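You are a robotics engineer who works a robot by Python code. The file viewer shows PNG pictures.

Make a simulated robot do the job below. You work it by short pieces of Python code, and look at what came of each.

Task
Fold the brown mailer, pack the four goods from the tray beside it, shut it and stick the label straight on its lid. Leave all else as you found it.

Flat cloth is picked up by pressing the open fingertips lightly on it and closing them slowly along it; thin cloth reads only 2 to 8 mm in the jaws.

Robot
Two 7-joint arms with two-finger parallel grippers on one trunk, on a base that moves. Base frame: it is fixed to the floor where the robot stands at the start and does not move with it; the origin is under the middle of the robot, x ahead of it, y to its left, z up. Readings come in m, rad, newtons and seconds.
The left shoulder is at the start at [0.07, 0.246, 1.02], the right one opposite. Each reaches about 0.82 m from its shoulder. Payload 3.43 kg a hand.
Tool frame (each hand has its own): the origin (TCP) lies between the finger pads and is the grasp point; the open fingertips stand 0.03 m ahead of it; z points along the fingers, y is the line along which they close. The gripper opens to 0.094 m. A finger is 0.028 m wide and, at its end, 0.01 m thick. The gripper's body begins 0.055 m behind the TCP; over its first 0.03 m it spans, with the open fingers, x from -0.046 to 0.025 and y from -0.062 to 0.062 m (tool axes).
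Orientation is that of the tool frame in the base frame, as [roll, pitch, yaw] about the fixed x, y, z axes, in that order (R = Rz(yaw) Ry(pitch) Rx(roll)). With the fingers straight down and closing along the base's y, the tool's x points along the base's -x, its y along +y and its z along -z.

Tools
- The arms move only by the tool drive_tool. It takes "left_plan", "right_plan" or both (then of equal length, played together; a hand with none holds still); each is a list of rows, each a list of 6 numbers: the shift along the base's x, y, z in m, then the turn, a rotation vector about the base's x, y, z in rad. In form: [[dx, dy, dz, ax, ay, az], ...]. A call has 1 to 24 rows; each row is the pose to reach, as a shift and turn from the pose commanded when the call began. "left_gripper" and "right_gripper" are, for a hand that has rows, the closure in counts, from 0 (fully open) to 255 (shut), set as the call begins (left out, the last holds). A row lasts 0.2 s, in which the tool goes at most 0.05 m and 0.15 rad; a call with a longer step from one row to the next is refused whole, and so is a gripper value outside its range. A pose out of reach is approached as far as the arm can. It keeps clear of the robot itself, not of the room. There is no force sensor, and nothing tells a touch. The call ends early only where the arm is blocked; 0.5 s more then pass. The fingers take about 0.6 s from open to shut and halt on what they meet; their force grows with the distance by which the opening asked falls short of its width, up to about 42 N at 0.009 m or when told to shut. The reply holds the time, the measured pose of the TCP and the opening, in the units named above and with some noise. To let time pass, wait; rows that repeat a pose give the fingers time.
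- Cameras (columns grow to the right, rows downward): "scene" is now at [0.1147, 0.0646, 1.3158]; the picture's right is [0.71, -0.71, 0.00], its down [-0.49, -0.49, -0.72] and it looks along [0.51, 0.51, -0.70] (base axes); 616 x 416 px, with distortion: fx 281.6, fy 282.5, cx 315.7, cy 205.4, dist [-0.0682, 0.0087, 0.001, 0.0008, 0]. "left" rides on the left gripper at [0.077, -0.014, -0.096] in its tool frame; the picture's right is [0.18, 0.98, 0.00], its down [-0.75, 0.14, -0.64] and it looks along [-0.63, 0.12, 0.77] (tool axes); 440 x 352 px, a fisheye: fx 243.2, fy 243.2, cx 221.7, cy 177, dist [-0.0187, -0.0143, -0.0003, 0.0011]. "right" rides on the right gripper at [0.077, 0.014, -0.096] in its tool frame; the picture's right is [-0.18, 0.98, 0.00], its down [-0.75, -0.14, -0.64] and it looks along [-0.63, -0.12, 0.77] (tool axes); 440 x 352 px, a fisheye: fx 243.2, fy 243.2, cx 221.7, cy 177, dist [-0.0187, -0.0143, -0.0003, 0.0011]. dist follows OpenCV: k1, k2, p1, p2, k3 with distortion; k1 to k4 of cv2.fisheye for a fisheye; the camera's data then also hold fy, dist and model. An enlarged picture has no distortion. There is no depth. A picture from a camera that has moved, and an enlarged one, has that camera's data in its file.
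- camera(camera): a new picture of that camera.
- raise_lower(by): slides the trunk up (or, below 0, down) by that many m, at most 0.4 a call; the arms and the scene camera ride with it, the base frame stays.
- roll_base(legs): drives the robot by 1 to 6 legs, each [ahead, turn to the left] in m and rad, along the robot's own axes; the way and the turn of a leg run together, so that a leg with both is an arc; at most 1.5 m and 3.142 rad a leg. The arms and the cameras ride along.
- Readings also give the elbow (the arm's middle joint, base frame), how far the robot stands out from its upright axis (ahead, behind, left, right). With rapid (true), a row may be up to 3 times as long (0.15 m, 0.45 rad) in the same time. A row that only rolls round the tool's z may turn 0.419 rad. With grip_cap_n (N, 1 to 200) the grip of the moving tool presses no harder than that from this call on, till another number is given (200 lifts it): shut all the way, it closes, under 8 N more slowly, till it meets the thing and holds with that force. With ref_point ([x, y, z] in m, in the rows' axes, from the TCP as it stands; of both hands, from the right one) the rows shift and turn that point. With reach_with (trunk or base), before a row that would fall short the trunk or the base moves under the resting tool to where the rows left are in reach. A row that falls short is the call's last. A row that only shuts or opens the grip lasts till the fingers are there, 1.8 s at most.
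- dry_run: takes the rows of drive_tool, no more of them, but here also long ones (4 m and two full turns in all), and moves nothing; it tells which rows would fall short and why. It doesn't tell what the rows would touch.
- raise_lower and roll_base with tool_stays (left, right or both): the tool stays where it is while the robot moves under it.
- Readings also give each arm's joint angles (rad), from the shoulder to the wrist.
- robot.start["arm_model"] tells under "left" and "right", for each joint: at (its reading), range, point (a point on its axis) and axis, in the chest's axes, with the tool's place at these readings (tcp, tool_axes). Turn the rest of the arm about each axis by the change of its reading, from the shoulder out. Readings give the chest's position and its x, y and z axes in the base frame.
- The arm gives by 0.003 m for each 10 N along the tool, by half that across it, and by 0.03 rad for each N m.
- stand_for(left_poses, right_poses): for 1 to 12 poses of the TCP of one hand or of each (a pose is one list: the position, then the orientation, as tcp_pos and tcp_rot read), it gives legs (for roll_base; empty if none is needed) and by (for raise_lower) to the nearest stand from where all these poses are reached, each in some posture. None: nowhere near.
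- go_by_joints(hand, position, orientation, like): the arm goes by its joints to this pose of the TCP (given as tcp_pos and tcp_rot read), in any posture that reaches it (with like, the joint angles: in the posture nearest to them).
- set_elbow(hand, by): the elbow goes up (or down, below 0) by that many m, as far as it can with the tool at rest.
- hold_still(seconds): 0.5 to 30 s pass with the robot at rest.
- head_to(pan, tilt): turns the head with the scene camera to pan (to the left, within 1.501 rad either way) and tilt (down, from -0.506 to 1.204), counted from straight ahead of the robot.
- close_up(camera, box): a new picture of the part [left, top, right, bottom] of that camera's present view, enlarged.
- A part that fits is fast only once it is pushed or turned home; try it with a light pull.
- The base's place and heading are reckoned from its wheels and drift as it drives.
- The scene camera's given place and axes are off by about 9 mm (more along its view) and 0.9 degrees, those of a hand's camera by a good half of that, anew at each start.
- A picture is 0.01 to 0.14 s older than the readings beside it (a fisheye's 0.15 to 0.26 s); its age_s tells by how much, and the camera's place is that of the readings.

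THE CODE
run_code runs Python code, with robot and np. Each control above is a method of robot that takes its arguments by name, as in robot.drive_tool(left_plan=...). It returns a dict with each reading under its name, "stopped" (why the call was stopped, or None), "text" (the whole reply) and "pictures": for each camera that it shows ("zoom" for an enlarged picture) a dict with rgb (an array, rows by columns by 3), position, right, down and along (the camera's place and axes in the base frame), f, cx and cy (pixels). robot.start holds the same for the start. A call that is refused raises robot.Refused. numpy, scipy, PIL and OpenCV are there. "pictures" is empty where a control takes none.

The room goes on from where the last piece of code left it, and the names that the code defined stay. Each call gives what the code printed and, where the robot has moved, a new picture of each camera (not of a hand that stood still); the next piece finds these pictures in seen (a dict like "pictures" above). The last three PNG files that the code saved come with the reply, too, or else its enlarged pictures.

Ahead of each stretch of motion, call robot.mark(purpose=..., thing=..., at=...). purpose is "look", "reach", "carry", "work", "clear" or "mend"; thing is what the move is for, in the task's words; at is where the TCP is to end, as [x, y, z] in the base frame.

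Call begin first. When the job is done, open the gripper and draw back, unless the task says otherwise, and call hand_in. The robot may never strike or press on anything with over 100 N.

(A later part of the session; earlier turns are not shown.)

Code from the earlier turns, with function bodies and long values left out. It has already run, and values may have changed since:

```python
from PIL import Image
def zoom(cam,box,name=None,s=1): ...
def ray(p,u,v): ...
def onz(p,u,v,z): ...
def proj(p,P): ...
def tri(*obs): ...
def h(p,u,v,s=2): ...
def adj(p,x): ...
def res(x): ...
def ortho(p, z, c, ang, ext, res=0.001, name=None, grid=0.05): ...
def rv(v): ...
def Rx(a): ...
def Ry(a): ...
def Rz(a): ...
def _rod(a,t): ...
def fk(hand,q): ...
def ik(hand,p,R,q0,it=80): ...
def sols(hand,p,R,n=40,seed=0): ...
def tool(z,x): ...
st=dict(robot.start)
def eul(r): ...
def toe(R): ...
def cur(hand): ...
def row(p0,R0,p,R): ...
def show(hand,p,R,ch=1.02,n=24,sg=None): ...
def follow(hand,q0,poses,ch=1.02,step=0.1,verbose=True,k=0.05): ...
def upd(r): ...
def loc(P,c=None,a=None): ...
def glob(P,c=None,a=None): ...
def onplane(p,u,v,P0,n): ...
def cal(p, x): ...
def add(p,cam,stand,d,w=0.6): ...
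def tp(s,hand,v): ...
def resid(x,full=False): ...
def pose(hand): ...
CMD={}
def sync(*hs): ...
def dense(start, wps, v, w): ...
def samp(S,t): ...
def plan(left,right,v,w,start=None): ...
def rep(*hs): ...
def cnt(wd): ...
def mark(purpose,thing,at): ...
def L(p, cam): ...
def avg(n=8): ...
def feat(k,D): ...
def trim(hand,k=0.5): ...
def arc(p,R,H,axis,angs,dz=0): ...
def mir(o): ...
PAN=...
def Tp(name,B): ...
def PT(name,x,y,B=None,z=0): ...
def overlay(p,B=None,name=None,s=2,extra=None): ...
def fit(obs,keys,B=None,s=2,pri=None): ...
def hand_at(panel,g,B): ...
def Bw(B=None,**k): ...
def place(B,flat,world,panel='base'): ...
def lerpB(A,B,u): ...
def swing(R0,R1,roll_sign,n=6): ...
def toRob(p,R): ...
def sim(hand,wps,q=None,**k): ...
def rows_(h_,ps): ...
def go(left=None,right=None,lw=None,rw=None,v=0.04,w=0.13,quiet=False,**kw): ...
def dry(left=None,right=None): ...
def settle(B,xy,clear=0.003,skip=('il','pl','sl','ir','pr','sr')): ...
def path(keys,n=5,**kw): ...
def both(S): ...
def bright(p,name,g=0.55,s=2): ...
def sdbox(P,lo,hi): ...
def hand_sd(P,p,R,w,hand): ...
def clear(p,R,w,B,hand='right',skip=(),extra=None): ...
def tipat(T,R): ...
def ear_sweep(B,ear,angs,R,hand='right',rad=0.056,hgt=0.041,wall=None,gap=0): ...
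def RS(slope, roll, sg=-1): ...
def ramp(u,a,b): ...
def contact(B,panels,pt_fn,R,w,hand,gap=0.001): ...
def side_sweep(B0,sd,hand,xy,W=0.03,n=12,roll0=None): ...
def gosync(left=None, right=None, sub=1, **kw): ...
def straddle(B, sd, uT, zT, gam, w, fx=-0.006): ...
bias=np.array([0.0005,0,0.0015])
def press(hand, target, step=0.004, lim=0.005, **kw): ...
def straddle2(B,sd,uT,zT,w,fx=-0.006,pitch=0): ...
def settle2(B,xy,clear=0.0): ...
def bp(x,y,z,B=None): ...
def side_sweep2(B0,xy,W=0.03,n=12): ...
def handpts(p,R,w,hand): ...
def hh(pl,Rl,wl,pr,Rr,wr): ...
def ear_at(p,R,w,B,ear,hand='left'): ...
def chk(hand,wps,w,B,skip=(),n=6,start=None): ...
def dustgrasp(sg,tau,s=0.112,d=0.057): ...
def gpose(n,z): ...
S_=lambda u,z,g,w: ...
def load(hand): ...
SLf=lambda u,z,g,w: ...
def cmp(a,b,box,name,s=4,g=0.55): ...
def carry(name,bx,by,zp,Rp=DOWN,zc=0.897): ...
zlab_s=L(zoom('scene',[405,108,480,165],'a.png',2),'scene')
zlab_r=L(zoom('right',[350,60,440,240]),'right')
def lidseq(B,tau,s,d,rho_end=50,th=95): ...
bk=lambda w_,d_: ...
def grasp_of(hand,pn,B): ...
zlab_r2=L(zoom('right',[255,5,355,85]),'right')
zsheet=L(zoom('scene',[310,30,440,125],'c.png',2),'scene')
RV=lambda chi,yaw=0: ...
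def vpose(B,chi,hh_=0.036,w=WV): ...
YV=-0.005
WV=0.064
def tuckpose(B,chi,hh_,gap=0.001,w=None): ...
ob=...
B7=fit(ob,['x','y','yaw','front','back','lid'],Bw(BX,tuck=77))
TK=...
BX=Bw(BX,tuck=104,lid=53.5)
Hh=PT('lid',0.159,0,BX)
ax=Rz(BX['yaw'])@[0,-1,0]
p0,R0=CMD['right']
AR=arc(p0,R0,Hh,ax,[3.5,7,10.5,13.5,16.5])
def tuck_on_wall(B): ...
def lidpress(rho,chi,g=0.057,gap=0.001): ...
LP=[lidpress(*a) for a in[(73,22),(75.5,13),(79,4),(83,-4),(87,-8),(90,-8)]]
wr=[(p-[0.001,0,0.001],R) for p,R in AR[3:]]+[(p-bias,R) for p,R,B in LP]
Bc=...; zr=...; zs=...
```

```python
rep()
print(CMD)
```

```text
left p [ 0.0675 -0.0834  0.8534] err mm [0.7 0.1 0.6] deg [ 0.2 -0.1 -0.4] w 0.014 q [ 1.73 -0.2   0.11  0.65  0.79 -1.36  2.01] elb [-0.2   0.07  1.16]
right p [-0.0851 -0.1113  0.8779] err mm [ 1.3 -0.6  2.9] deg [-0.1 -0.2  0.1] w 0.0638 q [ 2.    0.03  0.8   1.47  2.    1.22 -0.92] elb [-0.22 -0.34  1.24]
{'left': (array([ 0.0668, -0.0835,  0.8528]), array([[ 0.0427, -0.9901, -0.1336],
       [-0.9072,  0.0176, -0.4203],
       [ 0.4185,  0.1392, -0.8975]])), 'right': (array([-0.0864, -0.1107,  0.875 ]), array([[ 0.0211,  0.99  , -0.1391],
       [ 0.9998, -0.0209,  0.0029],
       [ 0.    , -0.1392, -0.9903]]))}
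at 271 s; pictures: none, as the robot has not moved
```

```python
for cam in ['scene','left','right']:
    r=robot.camera(camera=cam)
    p=r['pictures'][cam]
    im=Image.fromarray(p['rgb']); im=im.resize((im.width*2,im.height*2),Image.LANCZOS); im.save(f'{cam}.png')
print({k:v for k,v in st.items() if k not in('pictures','text')})
```

```text
{'stopped': None, 'time_s': 270.9, 'left_tcp_pos': [0.609, 0.5446, 0.8534], 'left_tcp_rot': [2.989, -0.428, -1.297], 'left_width': 0.014, 'left_joint angles': [1.73, -0.199, 0.11, 0.646, 0.794, -1.363, 2.012], 'left_elbow': [0.3075, 0.6352, 1.1559], 'right_tcp_pos': [0.467, 0.4821, 0.8779], 'right_tcp_rot': [-3.006, 0.002, 1.785], 'right_width': 0.0638, 'right_joint angles': [2.005, 0.033, 0.805, 1.466, 2.002, 1.216, -0.923], 'right_elbow': [0.3877, 0.2237, 1.2431], 'trunk travel left (down, up)': [-0.719, 0.121], 'robot x, y, heading': [0.0018, 0.3762, 0.22], 'stands out': [0.71, 0.272, 0.31, 0.315], 'chest position': [0.0002, 0.3781, 1.1398], 'chest axes': [[0.9759, 0.2181, 0.0001], [-0.2181, 0.9759, -0.0001], [-0.0002, 0.0001, 1.0]], 'head pan, tilt': [0.119, 0.949], 'arm_model': {'left': {'at': [2.96008, -0.12584, -0.79116, 1.96088, 0.62238, -1.35944, -0.48974], 'range': [[-1.15192, 2.96706], [-0.40143, 2.56563], [-2.56563, 2.56563], [0.03491, 2.51327], [-2.86234, 2.86234], [-2.86234, 2.86234], [-3.00197, 3.00197]], 'point': [[0.0699, 0.1769, 0.0001], [0.0699, 0.2461, 0.0001], [0.0854, 0.2352, 0.0849], [0.1427, 0.2307, 0.2815], [0.2183, 0.3101, 0.2643], [0.3517, 0.4694, 0.1717], [0.3517, 0.4694, 0.1167]], 'axis': [[0.0, -1.0, -0.0001], [-0.9836, 0.0, 0.1804], [-0.179, 0.1256, -0.9758], [-0.6836, 0.6975, 0.2152], [-0.5865, -0.7003, 0.407], [0.407, -0.7643, 0.5003], [-0.0006, -0.0001, 1.0]], 'slides': [False, False, False, False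, False, False, False], 'tcp': [0.3518, 0.4694, -0.0183], 'tool_axes': [[-1.0, 0.0002, -0.0006], [0.0002, 1.0, 0.0001], [0.0006, 0.0001, -1.0]]}, 'right': {'at': [2.19859, -0.02234, 1.20026, 1.22976, 1.73468, 1.78163, -2.59792], 'range': [[-1.15192, 2.96706], [-0.40143, 2.56563], [-2.56563, 2.56563], [0.03491, 2.51327], [-2.86234, 2.86234], [-2.86234, 2.86234], [-3.00197, 3.00197]], 'point': [[0.0699, -0.1772, 0.0001], [0.0699, -0.2464, 0.0], [0.1401, -0.2445, 0.0511], [0.3099, -0.2123, 0.1611], [0.3793, -0.1262, 0.1708], [0.4828, 0.0753, 0.15], [0.4829, 0.0754, 0.095]], 'axis': [[0.0, -1.0, -0.0001], [0.5875, 0.0001, -0.8092], [0.809, 0.0223, 0.5874], [-0.5542, 0.3619, 0.7496], [0.4552, 0.8857, -0.0911], [-0.446, 0.7425, -0.4997], [0.0016, 0.0016, -1.0]], 'slides': [False, False, False, False, False, False, False], 'tcp': [0.4831, 0.0756, -0.04], 'tool_axes': [[-1.0, 0.0015, -0.0016], [0.0015, 1.0, 0.0016], [0.0016, 0.0016, -1.0]]}}, "left joints allow a turn about the tool's z of": [5.236, -1.047], "right joints allow a turn about the tool's z of": [3.316, -2.094]}
at 271 s; pictures: scene.png, left.png, right.png
```

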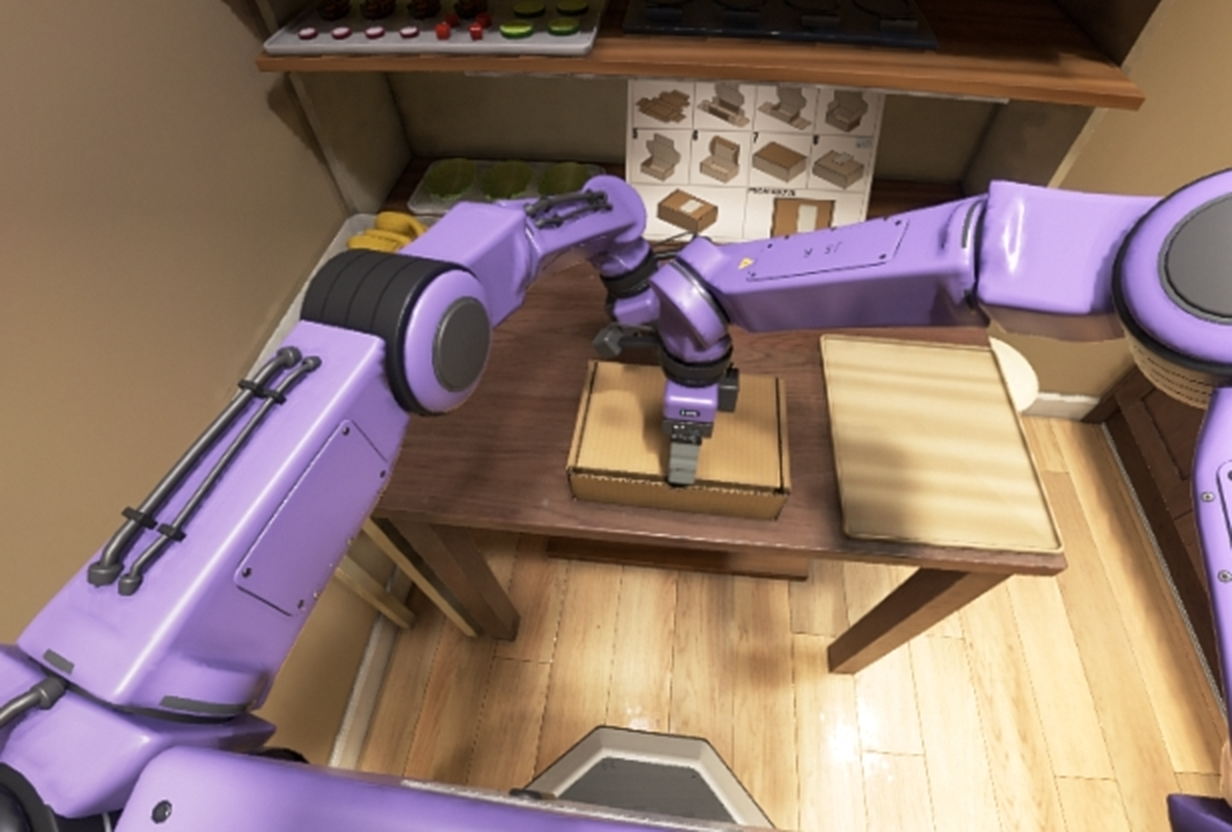

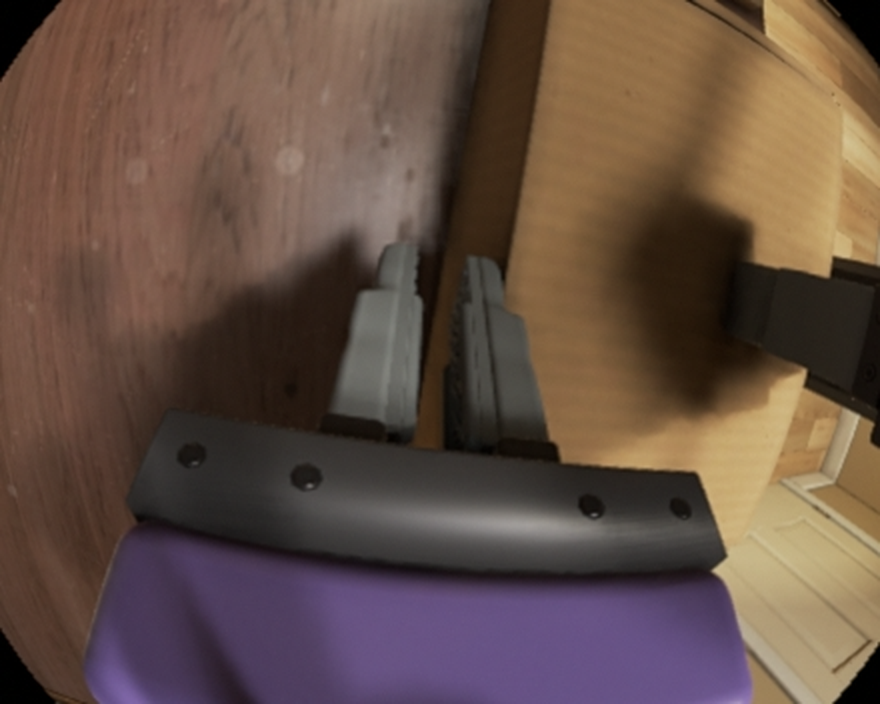

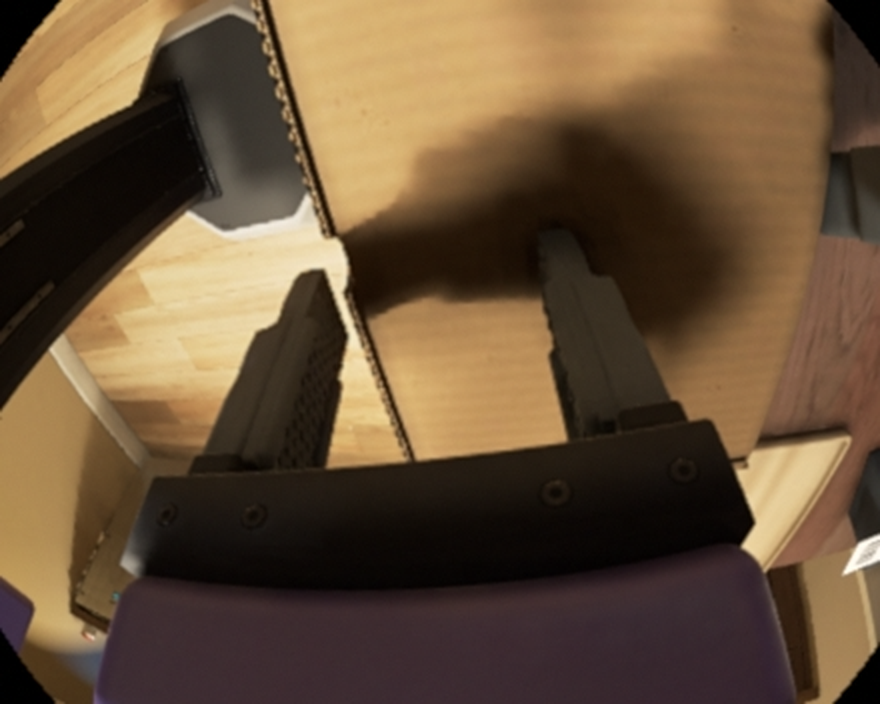

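```python
p=zoom('scene',[275,170,405,270],'box.png',2)
zs=zsheet['rgb'] if isinstance(zsheet,dict) else zsheet
im=Image.fromarray(zs); im.resize((im.width*2,im.height*2),Image.LANCZOS).save('sheet.png')
Image.fromarray(zlab_s['rgb']).resize((zlab_s['rgb'].shape[1]*2,zlab_s['rgb'].shape[0]*2),Image.LANCZOS).save('lab_s.png')
```

```text
at 271 s; pictures: box.png, sheet.png, lab_s.png
```

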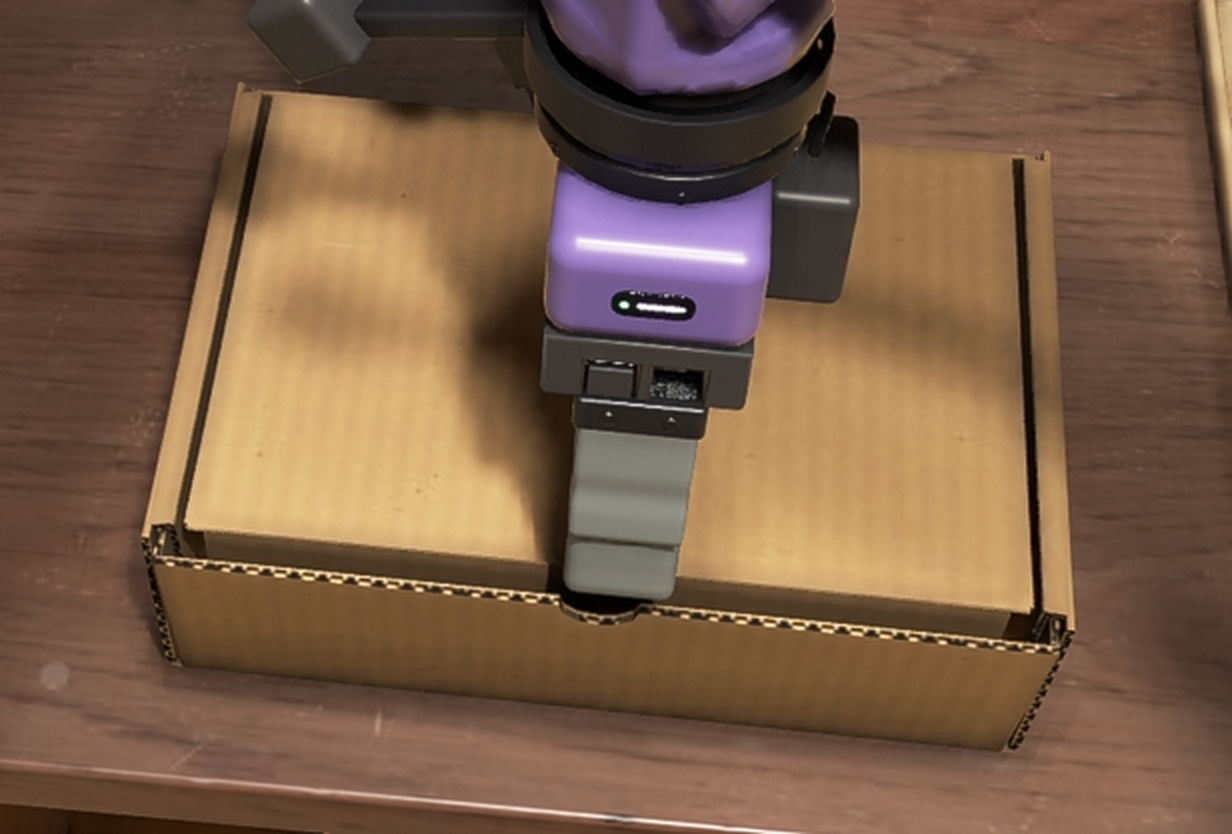

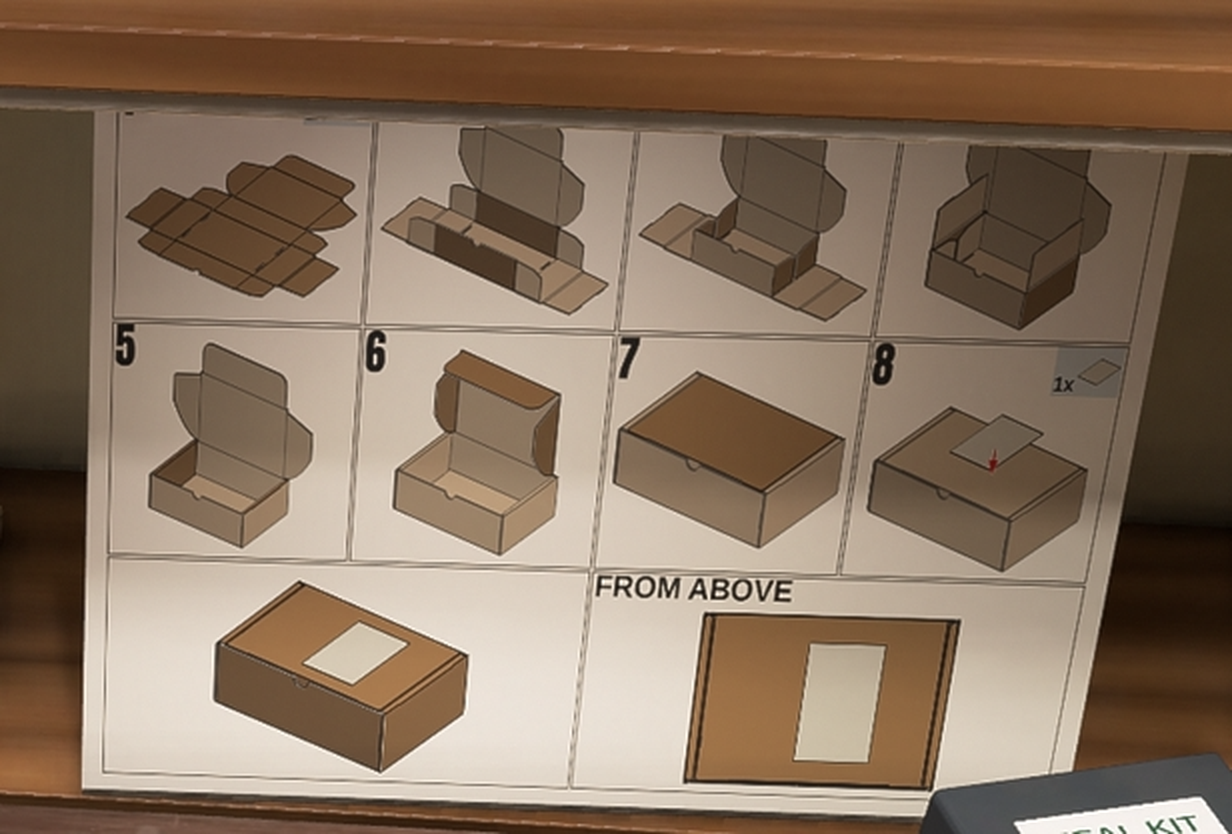

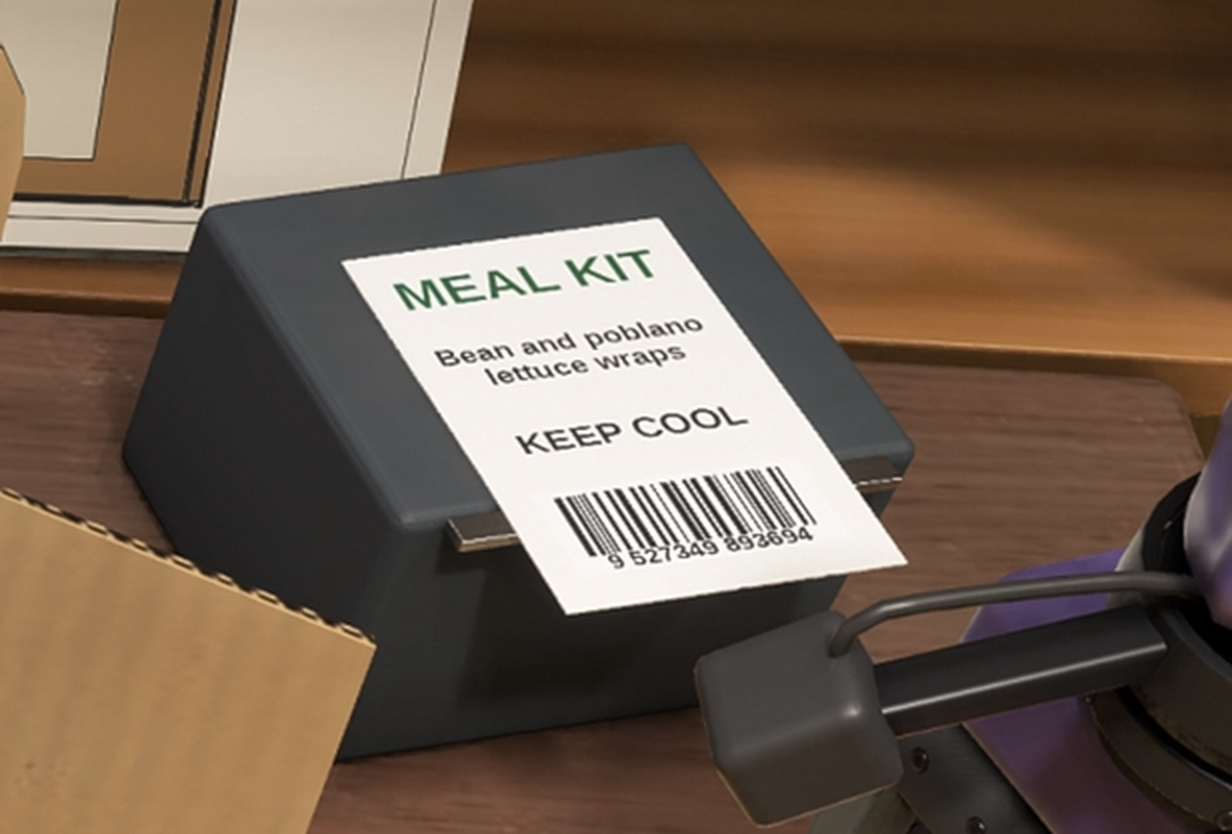

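```python
print(BX); print(Bc); print(PAN)
zb=L(p,'scene')
```

```text
{'x': np.float64(-0.03646833114578366), 'y': np.float64(-0.10669563057477836), 'z': 0.7619, 'yaw': np.float64(-1.2092589126749709), 'pitch': 0, 'roll': 0, 'front': np.float64(84.91360153843704), 'back': np.float64(90.95790769413382), 'lid': 53.5, 'tuck': 104, 'ebl': 90, 'efl': 90, 'dl': 87, 'sl': 89, 'pl': 90, 'il': 90, 'ebr': 90, 'efr': 90, 'dr': 87, 'sr': 89.5, 'pr': 90, 'ir': 90}
{'x': np.float64(-0.03646833114578366), 'y': np.float64(-0.10669563057477836), 'z': 0.7619, 'yaw': np.float64(-1.2092589126749709), 'pitch': 0, 'roll': 0, 'front': np.float64(84.91360153843704), 'back': np.float64(90.95790769413382), 'lid': np.float64(89.04209230586618), 'tuck': np.float64(89.0), 'ebl': 90, 'efl': 90, 'dl': 87, 'sl': 89, 'pl': 90, 'il': 90, 'ebr': 90, 'efr': 90, 'dr': 87, 'sr': 89.5, 'pr': 90, 'ir': 90}
{'base': (None, None, None, [(-0.081, -0.125), (0.081, -0.125), (0.081, 0.125), (-0.081, 0.125)]), 'front': ('base', (-0.081, 0), (0, 1, 0), [(-0.081, -0.1215), (-0.158, -0.1225), (-0.158, 0.1225), (-0.081, 0.1215)]), 'back': ('base', (0.081, 0), (0, -1, 0), [(0.081, -0.1215), (0.159, -0.1225), (0.159, 0.1225), (0.081, 0.1215)]), 'lid': ('back', (0.159, 0), (0, -1, 0), [(0.159, -0.1135), (0.3175, -0.1135), (0.3175, 0.1135), (0.159, 0.1135)]), 'tuck': ('lid', (0.3175, 0), (0, -1, 0), [(0.3175, -0.109), (0.375, -0.109), (0.389, -0.094), (0.389, 0.094), (0.375, 0.109), (0.3175, 0.109)]), 'ebl': ('back', (0, 0.1215), (1, 0, 0), [(0.084, 0.1215), (0.084, 0.199), (0.141, 0.199), (0.152, 0.176), (0.156, 0.1215)]), 'efl': ('front', (0, 0.1215), (1, 0, 0), [(-0.084, 0.1215), (-0.084, 0.199), (-0.141, 0.199), (-0.152, 0.176), (-0.156, 0.1215)]), 'dl': ('lid', (0, 0.1125), (1, 0, 0), [(0.161, 0.1125), (0.163, 0.125),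 (0.185, 0.155), (0.229, 0.1827), (0.2855, 0.1827), (0.311, 0.1125)]), 'sl': ('base', (0, 0.125), (1, 0, 0), [(-0.0825, 0.125), (-0.0825, 0.203), (0.0825, 0.203), (0.0825, 0.125)]), 'pl': ('sl', (0, 0.203), (1, 0, 0), [(-0.078, 0.203), (-0.078, 0.21), (0.078, 0.21), (0.078, 0.203)]), 'il': ('pl', (0, 0.21), (1, 0, 0), [(-0.078, 0.21), (-0.075, 0.2854), (0.075, 0.2854), (0.078, 0.21)]), 'ebr': ('back', (0, -0.1215), (-1, 0, 0), [(0.084, -0.1215), (0.084, -0.199), (0.141, -0.199), (0.152, -0.176), (0.156, -0.1215)]), 'efr': ('front', (0, -0.1215), (-1, 0, 0), [(-0.084, -0.1215), (-0.084, -0.199), (-0.141, -0.199), (-0.152, -0.176), (-0.156, -0.1215)]), 'dr': ('lid', (0, -0.1125), (-1, 0, 0), [(0.161, -0.1125), (0.163, -0.125), (0.185, -0.155), (0.229, -0.1827), (0.2855, -0.1827), (0.311, -0.1125)]), 'sr': ('base', (0, -0.125), (-1, 0, 0), [(-0.0825, -0.125), (-0.0825, -0.203), (0.0825, -0.203), (0.0825, -0.125)]), 'pr': ('sr', (0, -0.203), (-1, 0, 0), [(-0.078, -0.203), (-0.078, -0.21), (0.078, -0.21), (0.078, -0.203)]), 'ir': ('pr', (0, -0.21), (-1, 0, 0), [(-0.078, -0.21), (-0.075, -0.2854), (0.075, -0.2854), (0.078, -0.21)])}
at 271 s; pictures: none, as the robot has not moved
```

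```python
overlay(zb,Bc,'ov.png',2)
FL=tri(h(zlab_s,342,262),h(zlab_r2,170,455))
FR=tri(h(zlab_s,660,218),h(zlab_r2,385,373))
NR=tri(h(zlab_s,907,564),h(zlab_r2,653,398),h(zlab_r,375,749))
NL=tri(h(zlab_s,567,614),h(zlab_r2,405,503),h(zlab_r,662,392))
BL=tri(h(zlab_s,460,548),h(zlab_r2,308,515))
for n_,v in zip(['FL','FR','NR','NL','BL'],[FL,FR,NR,NL,BL]): print(n_,v)
for z in(zlab_s,zlab_r,zlab_r2): print(z['position'],z['along'])
for n_,z in (('lab_r',zlab_r),('lab_r2',zlab_r2)):
    Image.fromarray(z['rgb']).resize((z['rgb'].shape[1]*2,z['rgb'].shape[0]*2),Image.LANCZOS).save(n_+'.png')
```

```text
FL (array([ 0.3103, -0.3489,  0.8408]), [0.0019, 0.0019])
FR (array([ 0.3338, -0.4228,  0.8396]), [0.0007, 0.0007])
NR (array([ 0.2278, -0.4551,  0.8387]), [0.0017, 0.0025, 0.0016])
NL (array([ 0.2105, -0.3851,  0.8356]), [0.0019, 0.0025, 0.0016])
BL (array([ 0.226 , -0.3644,  0.8358]), [0.0019, 0.0019])
[-0.4251 -0.0898  1.4071] [ 0.5731  0.0655 -0.8168]
[ 0.0737 -0.3706  0.9281] [ 0.1108 -0.6335 -0.7658]
[-0.1946 -0.2241  0.9519] [ 0.7199  0.1283 -0.6821]
at 271 s; pictures: ov.png, lab_r.png, lab_r2.png
```

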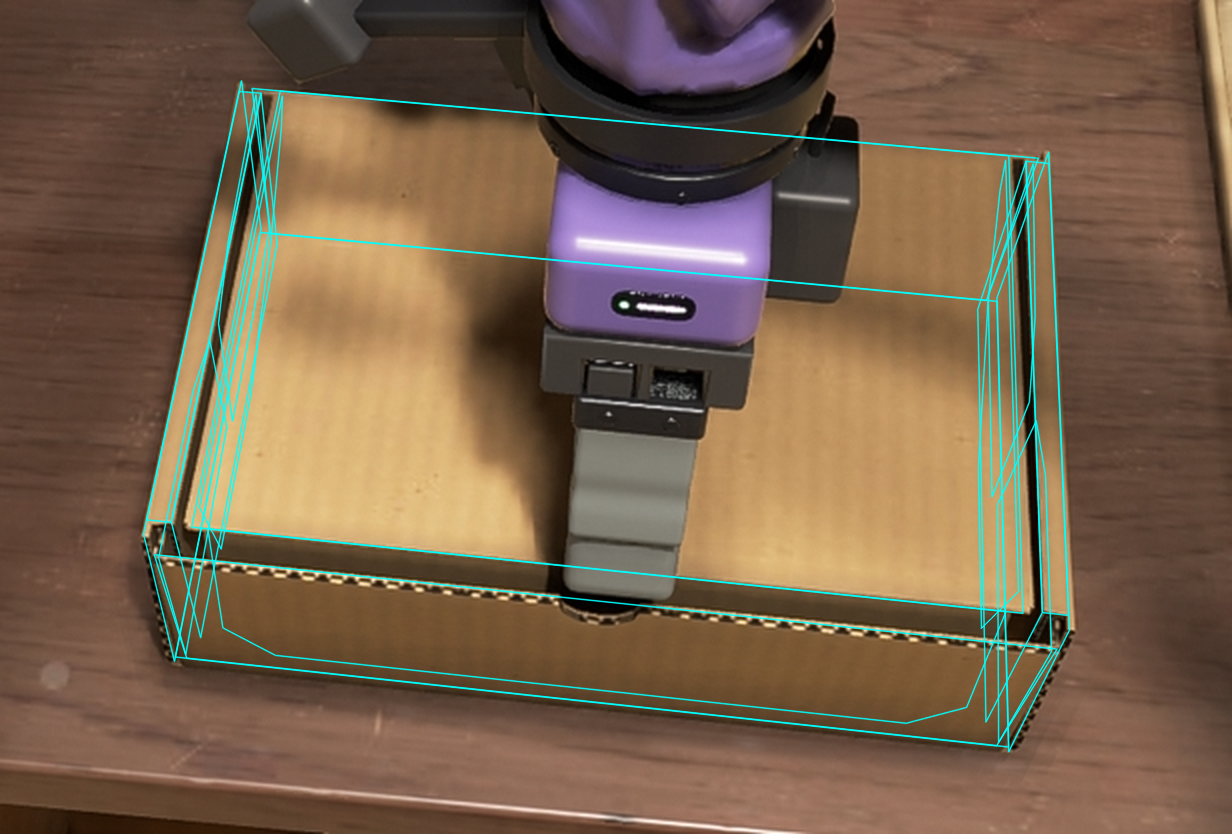

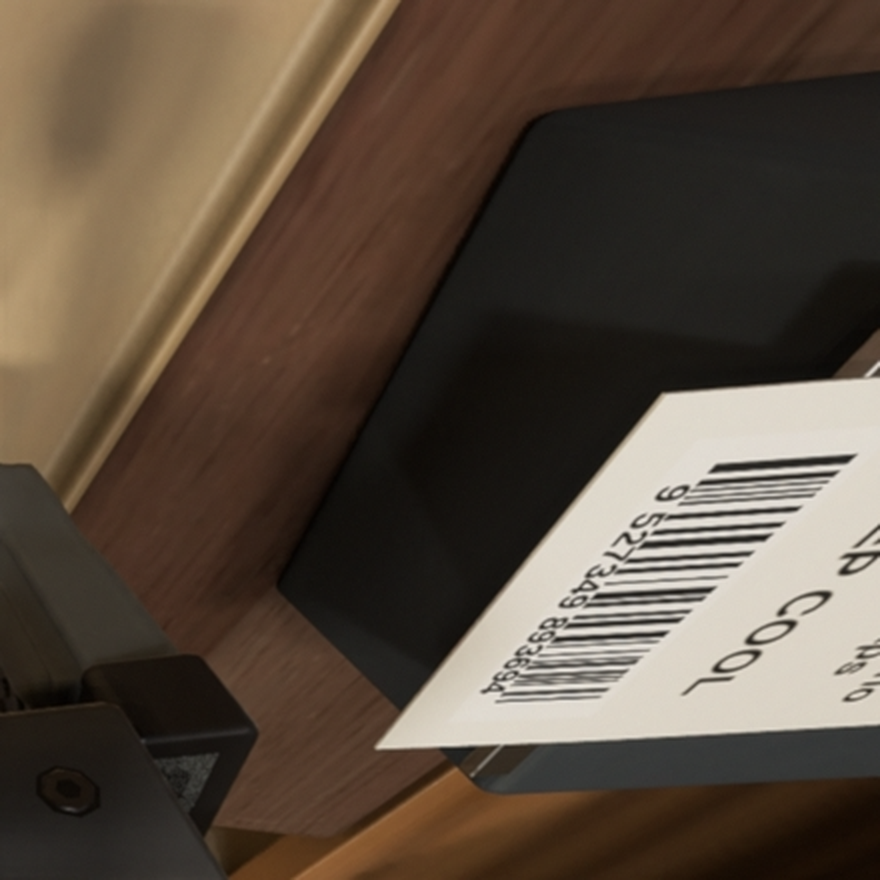

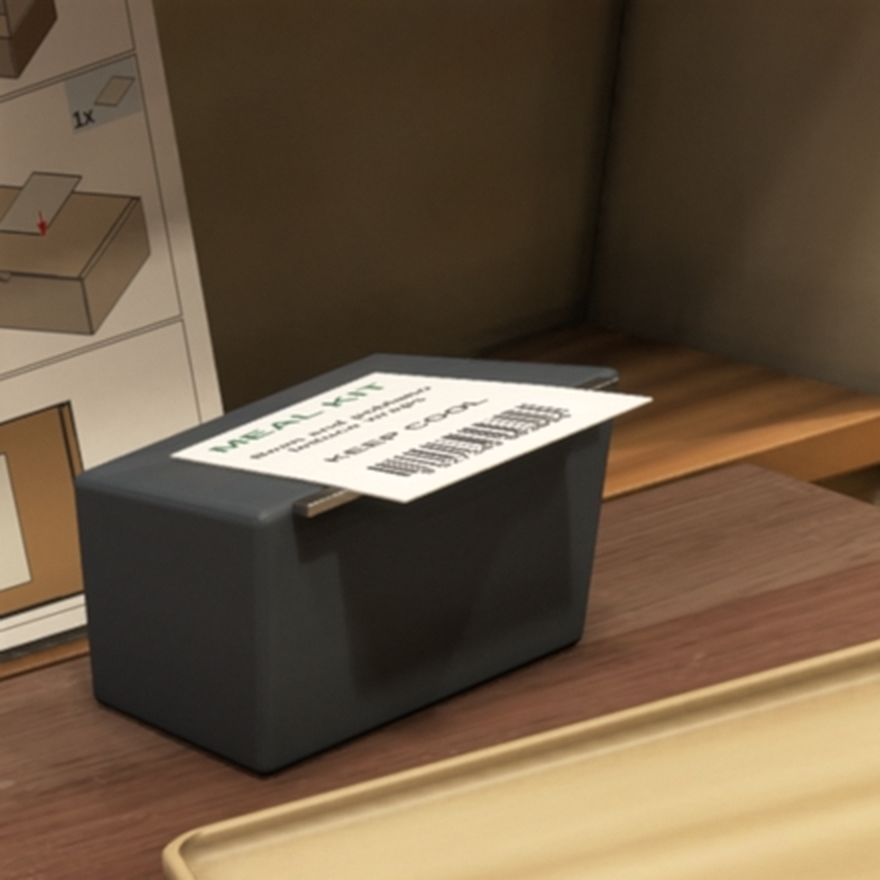

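```python
p0,R0=CMD['right']
mark('work','brown mailer lid',p0+[0,0,-0.0035])
ok=press('right',(p0+[0,0,-0.0036],R0),step=0.0019,lim=0.0035)
rep('right')
p=zoom('scene',[275,170,405,270]); zb1=L(p,'scene'); overlay(zb1,None if 0 else Bc,'ov.png',2)
```

```text
1 [-0.0864 -0.1107  0.8732] [ 0.5 -0.2  2.1]
2 [-0.0864 -0.1107  0.8714] [ 1.9 -0.4  1.3]
right p [-0.084  -0.111   0.8742] err mm [ 2.4 -0.4  2.8] deg [-0.1 -0.2  0.1] w 0.0639 q [ 2.    0.03  0.8   1.46  2.    1.21 -0.92] elb [-0.22 -0.35  1.24]
at 272 s; pictures: scene, right, ov.png
```

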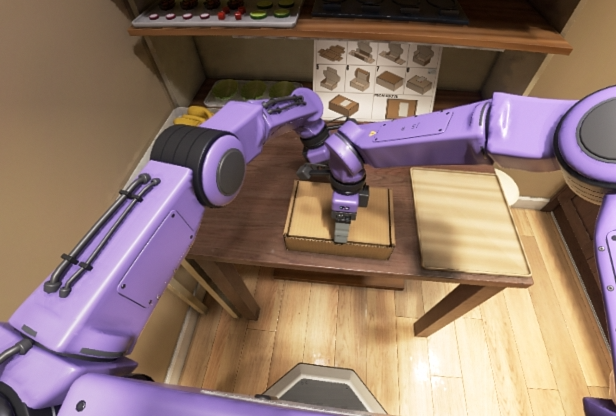

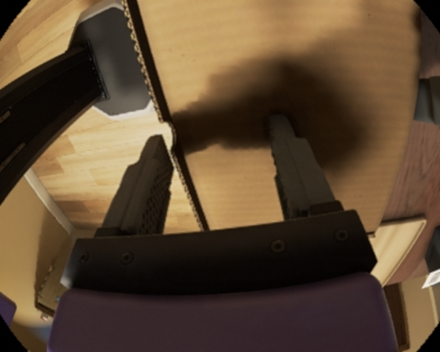

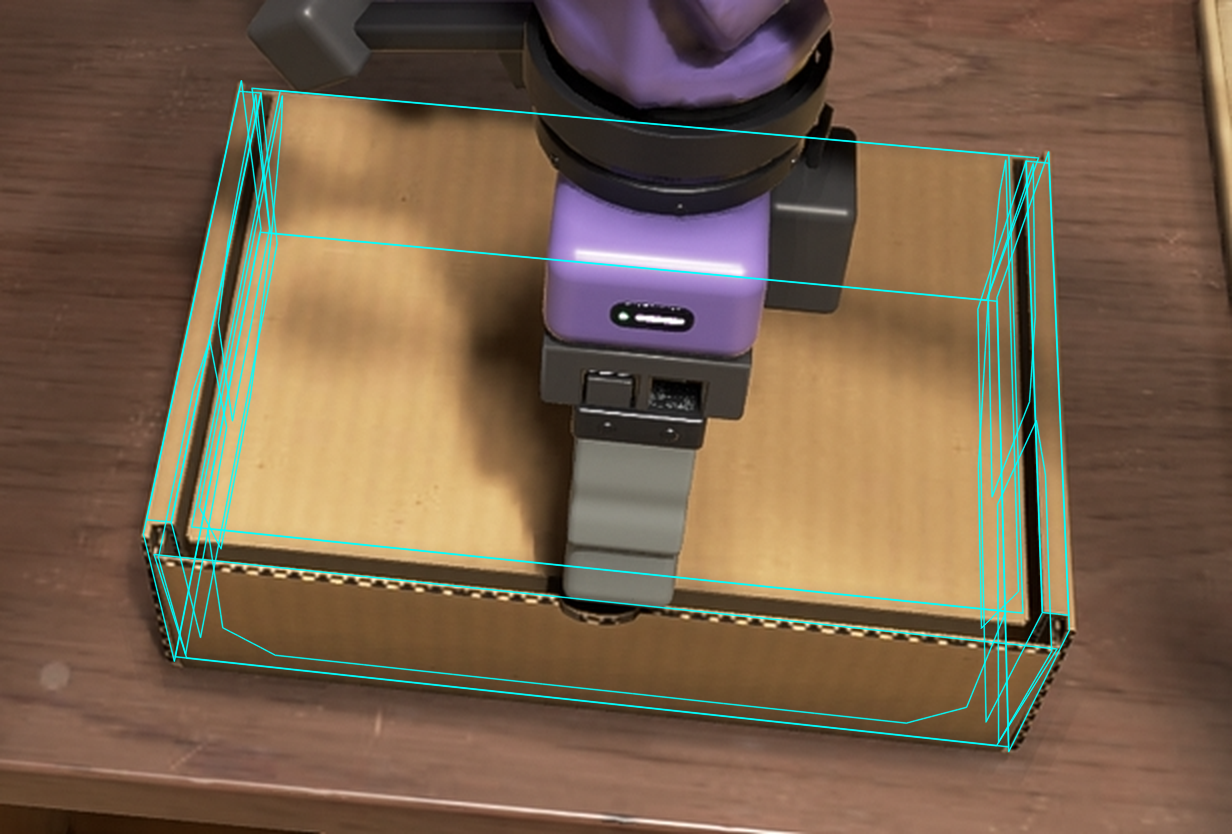

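```python
from scipy.optimize import least_squares
LOBS=[(zlab_s,'FL',342,262),(zlab_s,'FR',660,218),(zlab_s,'NR',907,564),(zlab_s,'NL',567,614),(zlab_r,'NL',662,392),(zlab_r,'NR',375,749),
      (zlab_r2,'FL',170,455),(zlab_r2,'FR',385,373),(zlab_r2,'NR',653,398),(zlab_r2,'NL',405,503)]
SG={'FL':(1,1),'FR':(1,-1),'NR':(-1,-1),'NL':(-1,1)}
def labpt(x,k): 
    a,b=SG[k];return np.array(x[:3])+Rz(x[3])@np.array([a*x[4]/2,b*x[5]/2,0])
def f(x):
    r=[]
    for i,(p,k,u,v) in enumerate(LOBS):
        j=[id(zlab_s),id(zlab_r),id(zlab_r2)].index(id(p))
        o,d=ray(*h(p,u,v));X=labpt(x,k)+x[6+3*j:9+3*j];e=(X-o)-d*((X-o)@d);r+=list(e/0.0004)
    r+=list(x[6:9]/0.003)+list(x[9:12]/0.0015)+list(x[12:15]/0.004)
    return r
so=least_squares(f,np.r_[0.27,-0.40,0.839,18,0.108,0.075,np.zeros(9)],x_scale=[1e-3]*3+[1]+[1e-3]*11)
print(so.x.round(4),np.abs(so.fun).max())
LAB=so.x[:6].copy()
for k in SG: print(k,labpt(LAB,k))
print('bar',onz(*h(zlab_s,460,548),LAB[2]-0.001) , onz(*h(zlab_s,900,478),LAB[2]-0.001))
r=robot.camera(camera='scene');ps=L(r['pictures']['scene'],'scene')
p=zoom('scene',[400,160,545,285]);zt=L(p,'scene')
ortho(zt,0.772,[0,0],0,[-0.2,0.25,-0.65,-0.25],0.0005,'tray.png',0.05)
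```

```text
[ 0.2766 -0.4063  0.8361 16.2563  0.1139  0.0761 -0.0014 -0.0001 -0.0019  0.0007 -0.0006  0.0002 -0.0023  0.0041  0.0017] 3.3529636354480417
FL [ 0.3206 -0.3539  0.8361]
FR [ 0.3419 -0.4269  0.8361]
NR [ 0.2326 -0.4588  0.8361]
NL [ 0.2112 -0.3857  0.8361]
bar [ 0.2266 -0.3667  0.8351] [ 0.2569 -0.4621  0.8351]
at 272 s; pictures: tray.png
```

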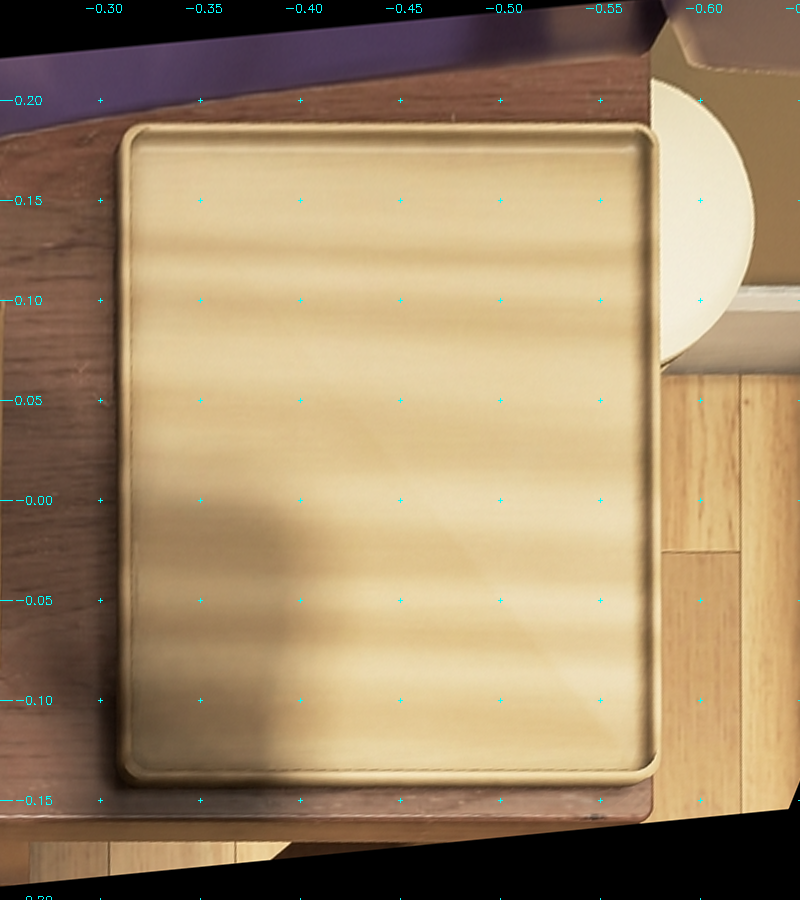

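```python
YL=16.8
dl=Rz(YL)@np.array([1.,0,0]);NE=(labpt(LAB,'NL')+labpt(LAB,'NR'))/2
Rg=RV(86,YL);Pg=tipat(NE+0.015*dl+[0,0,0.003],Rg);print(Pg)
Ppre=Pg-0.05*dl+[0,0,0.008]
p0,R0=CMD['right']
WR=[(p0+[0,0,0.03],R0),(np.array([-0.07,-0.2,0.935]),RV(12,2)),(np.array([0.02,-0.36,0.91]),RV(50,10)),(np.array([0.11,-0.445,0.865]),RV(78,YL)),(Ppre,Rg),(Pg,Rg)]
print(sim('right',WR))
dry(right=WR)
Rp=tool([0,0,-1],[0,-1,0]);Rp=Rz(-1.2)@Rp
pl,Rl=CMD['left']
WL=[(pl+[0.008,0,0.003],Rl),(pl+[0.012,0,0.04],Rl),(np.array([0.05,-0.10,0.93]),Rp),(np.array([0.025,-0.125,0.872]),Rp),(np.array([-0.08,-0.125,0.872]),Rp)]
print(sim('left',WL))
dry(left=WL)
```

```text
[ 0.2076 -0.4266  0.8412]
   [ 2.03  0.07  0.85  1.48  1.96  1.28 -0.93] [ 0.34 -0.24  0.11] err 0.000 jump 0.04
   [ 2.26  0.36  0.76  1.89  1.63  1.01 -0.67] [ 0.3  -0.33  0.16] err 0.000 jump 0.09
   [ 2.16  0.9   0.54  1.99  0.32  0.62 -0.07] [ 0.24 -0.46  0.09] err 0.000 jump 0.16
   [ 1.12  1.05  1.51  1.43 -1.41  0.34  1.1 ] [ 0.22 -0.48 -0.08] err 0.000 jump 0.42
   [ 1.11  0.81  1.44  1.06 -1.82  0.56  1.46] [ 0.27 -0.44 -0.1 ] err 0.000 jump 0.17
   [ 1.17  0.54  1.29  0.66 -1.94  0.61  1.74] [ 0.31 -0.37 -0.11] err 0.000 jump 0.16
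[ 1.17    0.5446  1.2916  0.661  -1.9393  0.6149  1.7389]
every row is in reach
   [ 1.67 -0.2   0.12  0.53  0.79 -1.43  2.07] [ 0.35  0.19 -0.  ] err 0.000 jump 0.12
   [ 1.75 -0.18  0.16  0.56  0.78 -1.48  2.11] [0.35 0.19 0.02] err 0.000 jump 0.04
   [ 2.03 -0.36  0.19  0.87  0.36 -1.34  2.35] [0.32 0.14 0.09] err 0.000 jump 0.20
   [ 1.96 -0.36  0.3   0.93  0.15 -1.19  2.43] [0.33 0.14 0.07] err 0.000 jump 0.08
   [ 2.27 -0.33  0.46  1.52 -0.01 -0.85  2.5 ] [0.29 0.14 0.15] err 0.000 jump 0.13
[ 2.2666 -0.3291  0.4568  1.517  -0.0094 -0.8477  2.4969]
left hand would fall short: row 4, 5 (row 4: the arm would meet the other arm; short by 0.038 m and 0.0 rad; the last pose is in reach with the trunk moved by -0.3 m; with reach_with the robot looks for a place from which the rows are in reach)
at 272 s; pictures: scene
```

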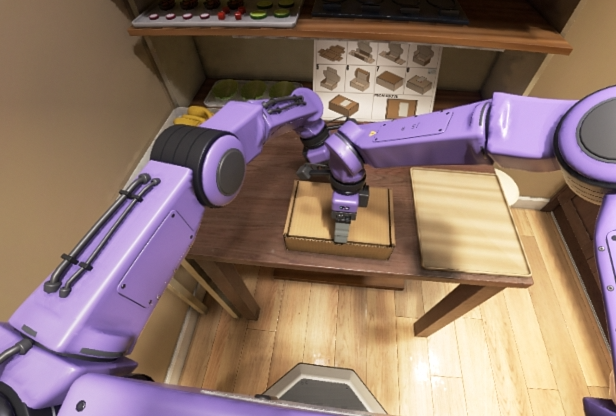

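```python
p0,R0=CMD['right']
mark('work','brown mailer lid',p0+[0,0,-0.002])
go(right=[(p0+[0,0,-0.002],R0)])
p=zoom('scene',[275,170,405,270]); zb2=L(p,'scene'); overlay(zb2,Bc,'ov0.png',2)
pl,Rl=CMD['left']
mark('clear','brown mailer lid',p0+[0,-0.005,0.035])
go(right=[(p0+[0,0,0.012],R0,0.012),(p0+[0,-0.005,0.035],R0)],left=[(pl+[0.008,0,0.003],Rl,0.008),(pl+[0.014,0.004,0.02],Rl)],v=0.025)
p=zoom('scene',[275,170,405,270]); zb3=L(p,'scene'); overlay(zb3,Bc,'ov.png',2)
```

```text
right p [-0.0849 -0.1115  0.873 ] err mm [ 1.5 -0.9  3.6] deg [-0.1 -0.3  0.1] w 0.0639 q [ 2.    0.03  0.8   1.46  2.    1.21 -0.92] elb [-0.22 -0.35  1.24]
left p [ 0.0809 -0.0796  0.8734] err mm [ 0.  -0.1  0.6] deg [ 0.2 -0.1 -0.3] w 0.0141 q [ 1.68 -0.19  0.12  0.49  0.8  -1.49  2.1 ] elb [-0.21  0.08  1.14]
right p [-0.0866 -0.1164  0.9066] err mm [-0.2 -0.7  0.2] deg [-0.1  0.1  0.2] w 0.0639 q [ 2.06  0.07  0.83  1.5   2.    1.27 -0.95] elb [-0.23 -0.35  1.26]
at 274 s; pictures: scene, right, left, ov0.png, ov.png
```

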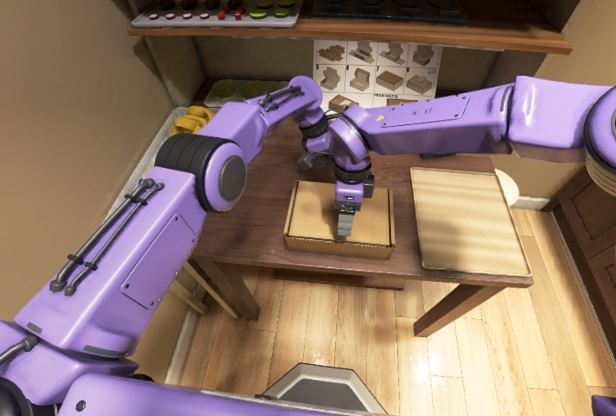

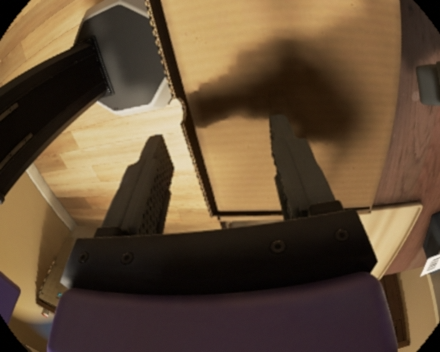

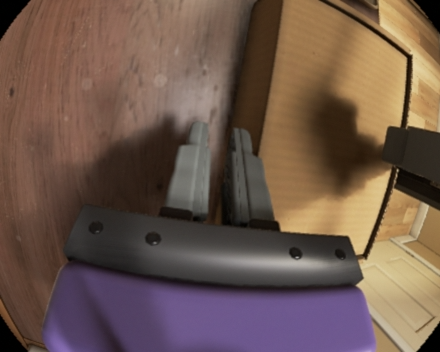

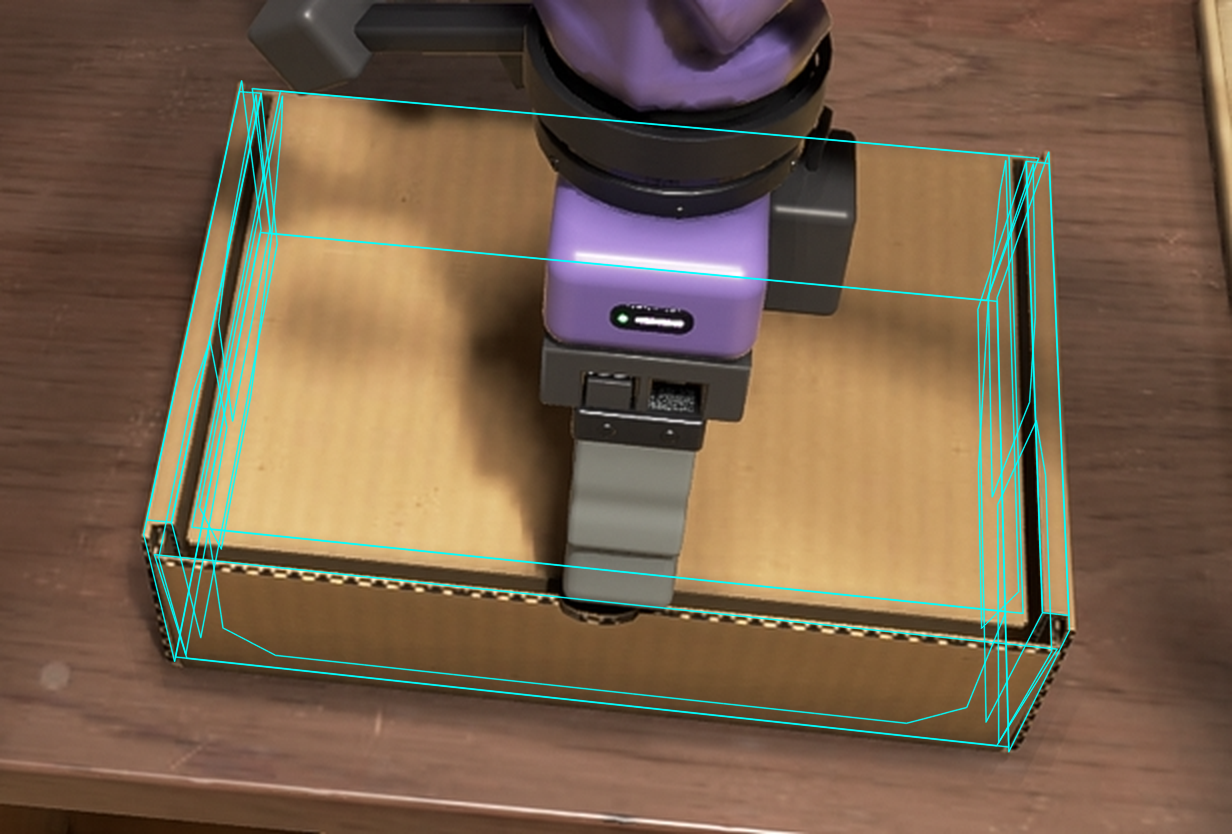

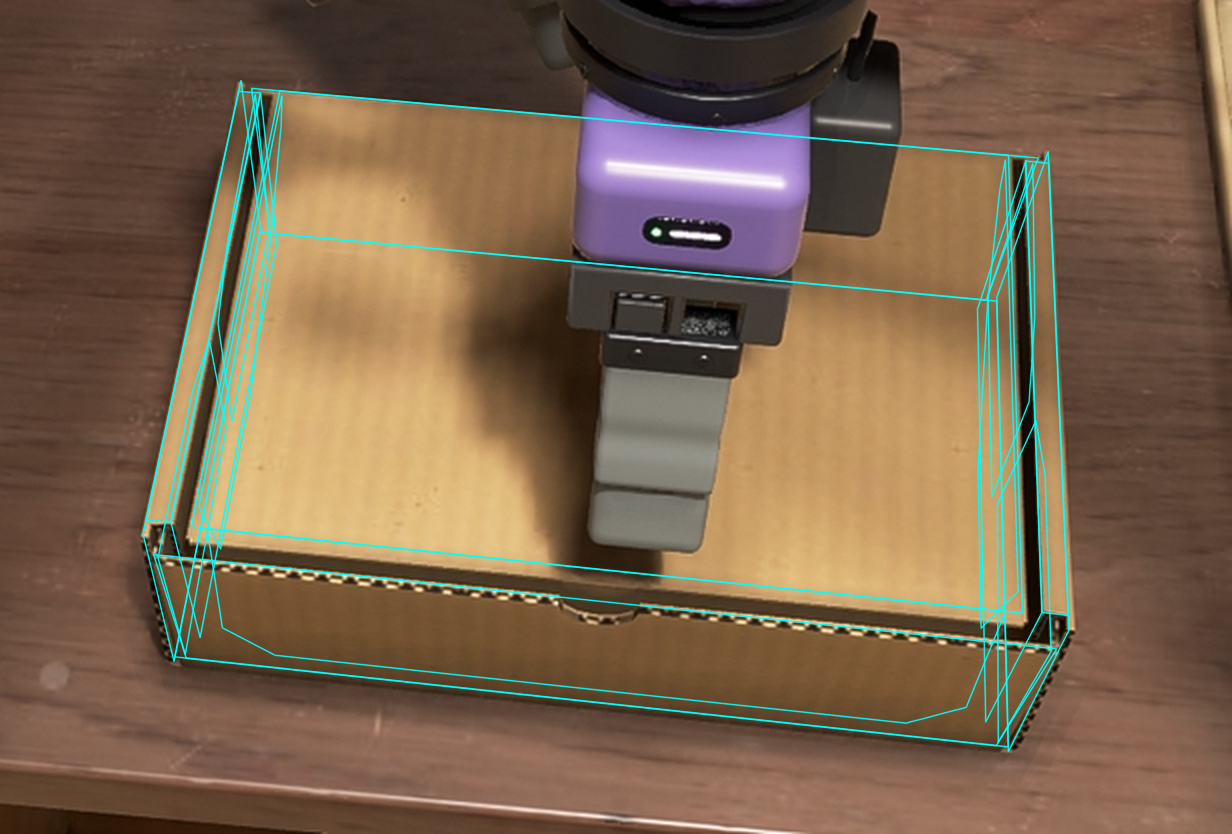

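```python
WR=[(np.array([-0.07,-0.2,0.935]),RV(12,2)),(np.array([0.02,-0.36,0.915]),RV(48,10)),(np.array([0.11,-0.445,0.872]),RV(76,YL)),(Ppre,Rg,0.02)]
chk('right',WR,0.03,Bc)
mark('reach','label',Pg)
go(right=WR,rw=0.028,v=0.04,w=0.11)
r=robot.camera(camera='right');pr_=L(r['pictures']['right'],'right')
Pl=[labpt(LAB,k) for k in('FL','FR','NR','NL')]
print(proj(pr_,np.array(Pl)))
```

```text
[-0.07  -0.2    0.935] {}
[ 0.02  -0.36   0.915] {}
[ 0.11  -0.445  0.872] {}
[ 0.1597 -0.441   0.8492] {}
right p [ 0.1603 -0.4427  0.8496] err mm [ 0.6 -1.7  0.4] deg [-0.1  0.2  0.1] w 0.0279 q [ 1.11  0.82  1.46  1.07 -1.83  0.54  1.47] elb [-0.3  -0.55  1.04]
[[215.9672  48.2215]
 [227.6927 107.6409]
 [219.382  162.1507]
 [198.883   74.3545]]
at 278 s; pictures: scene, right
```

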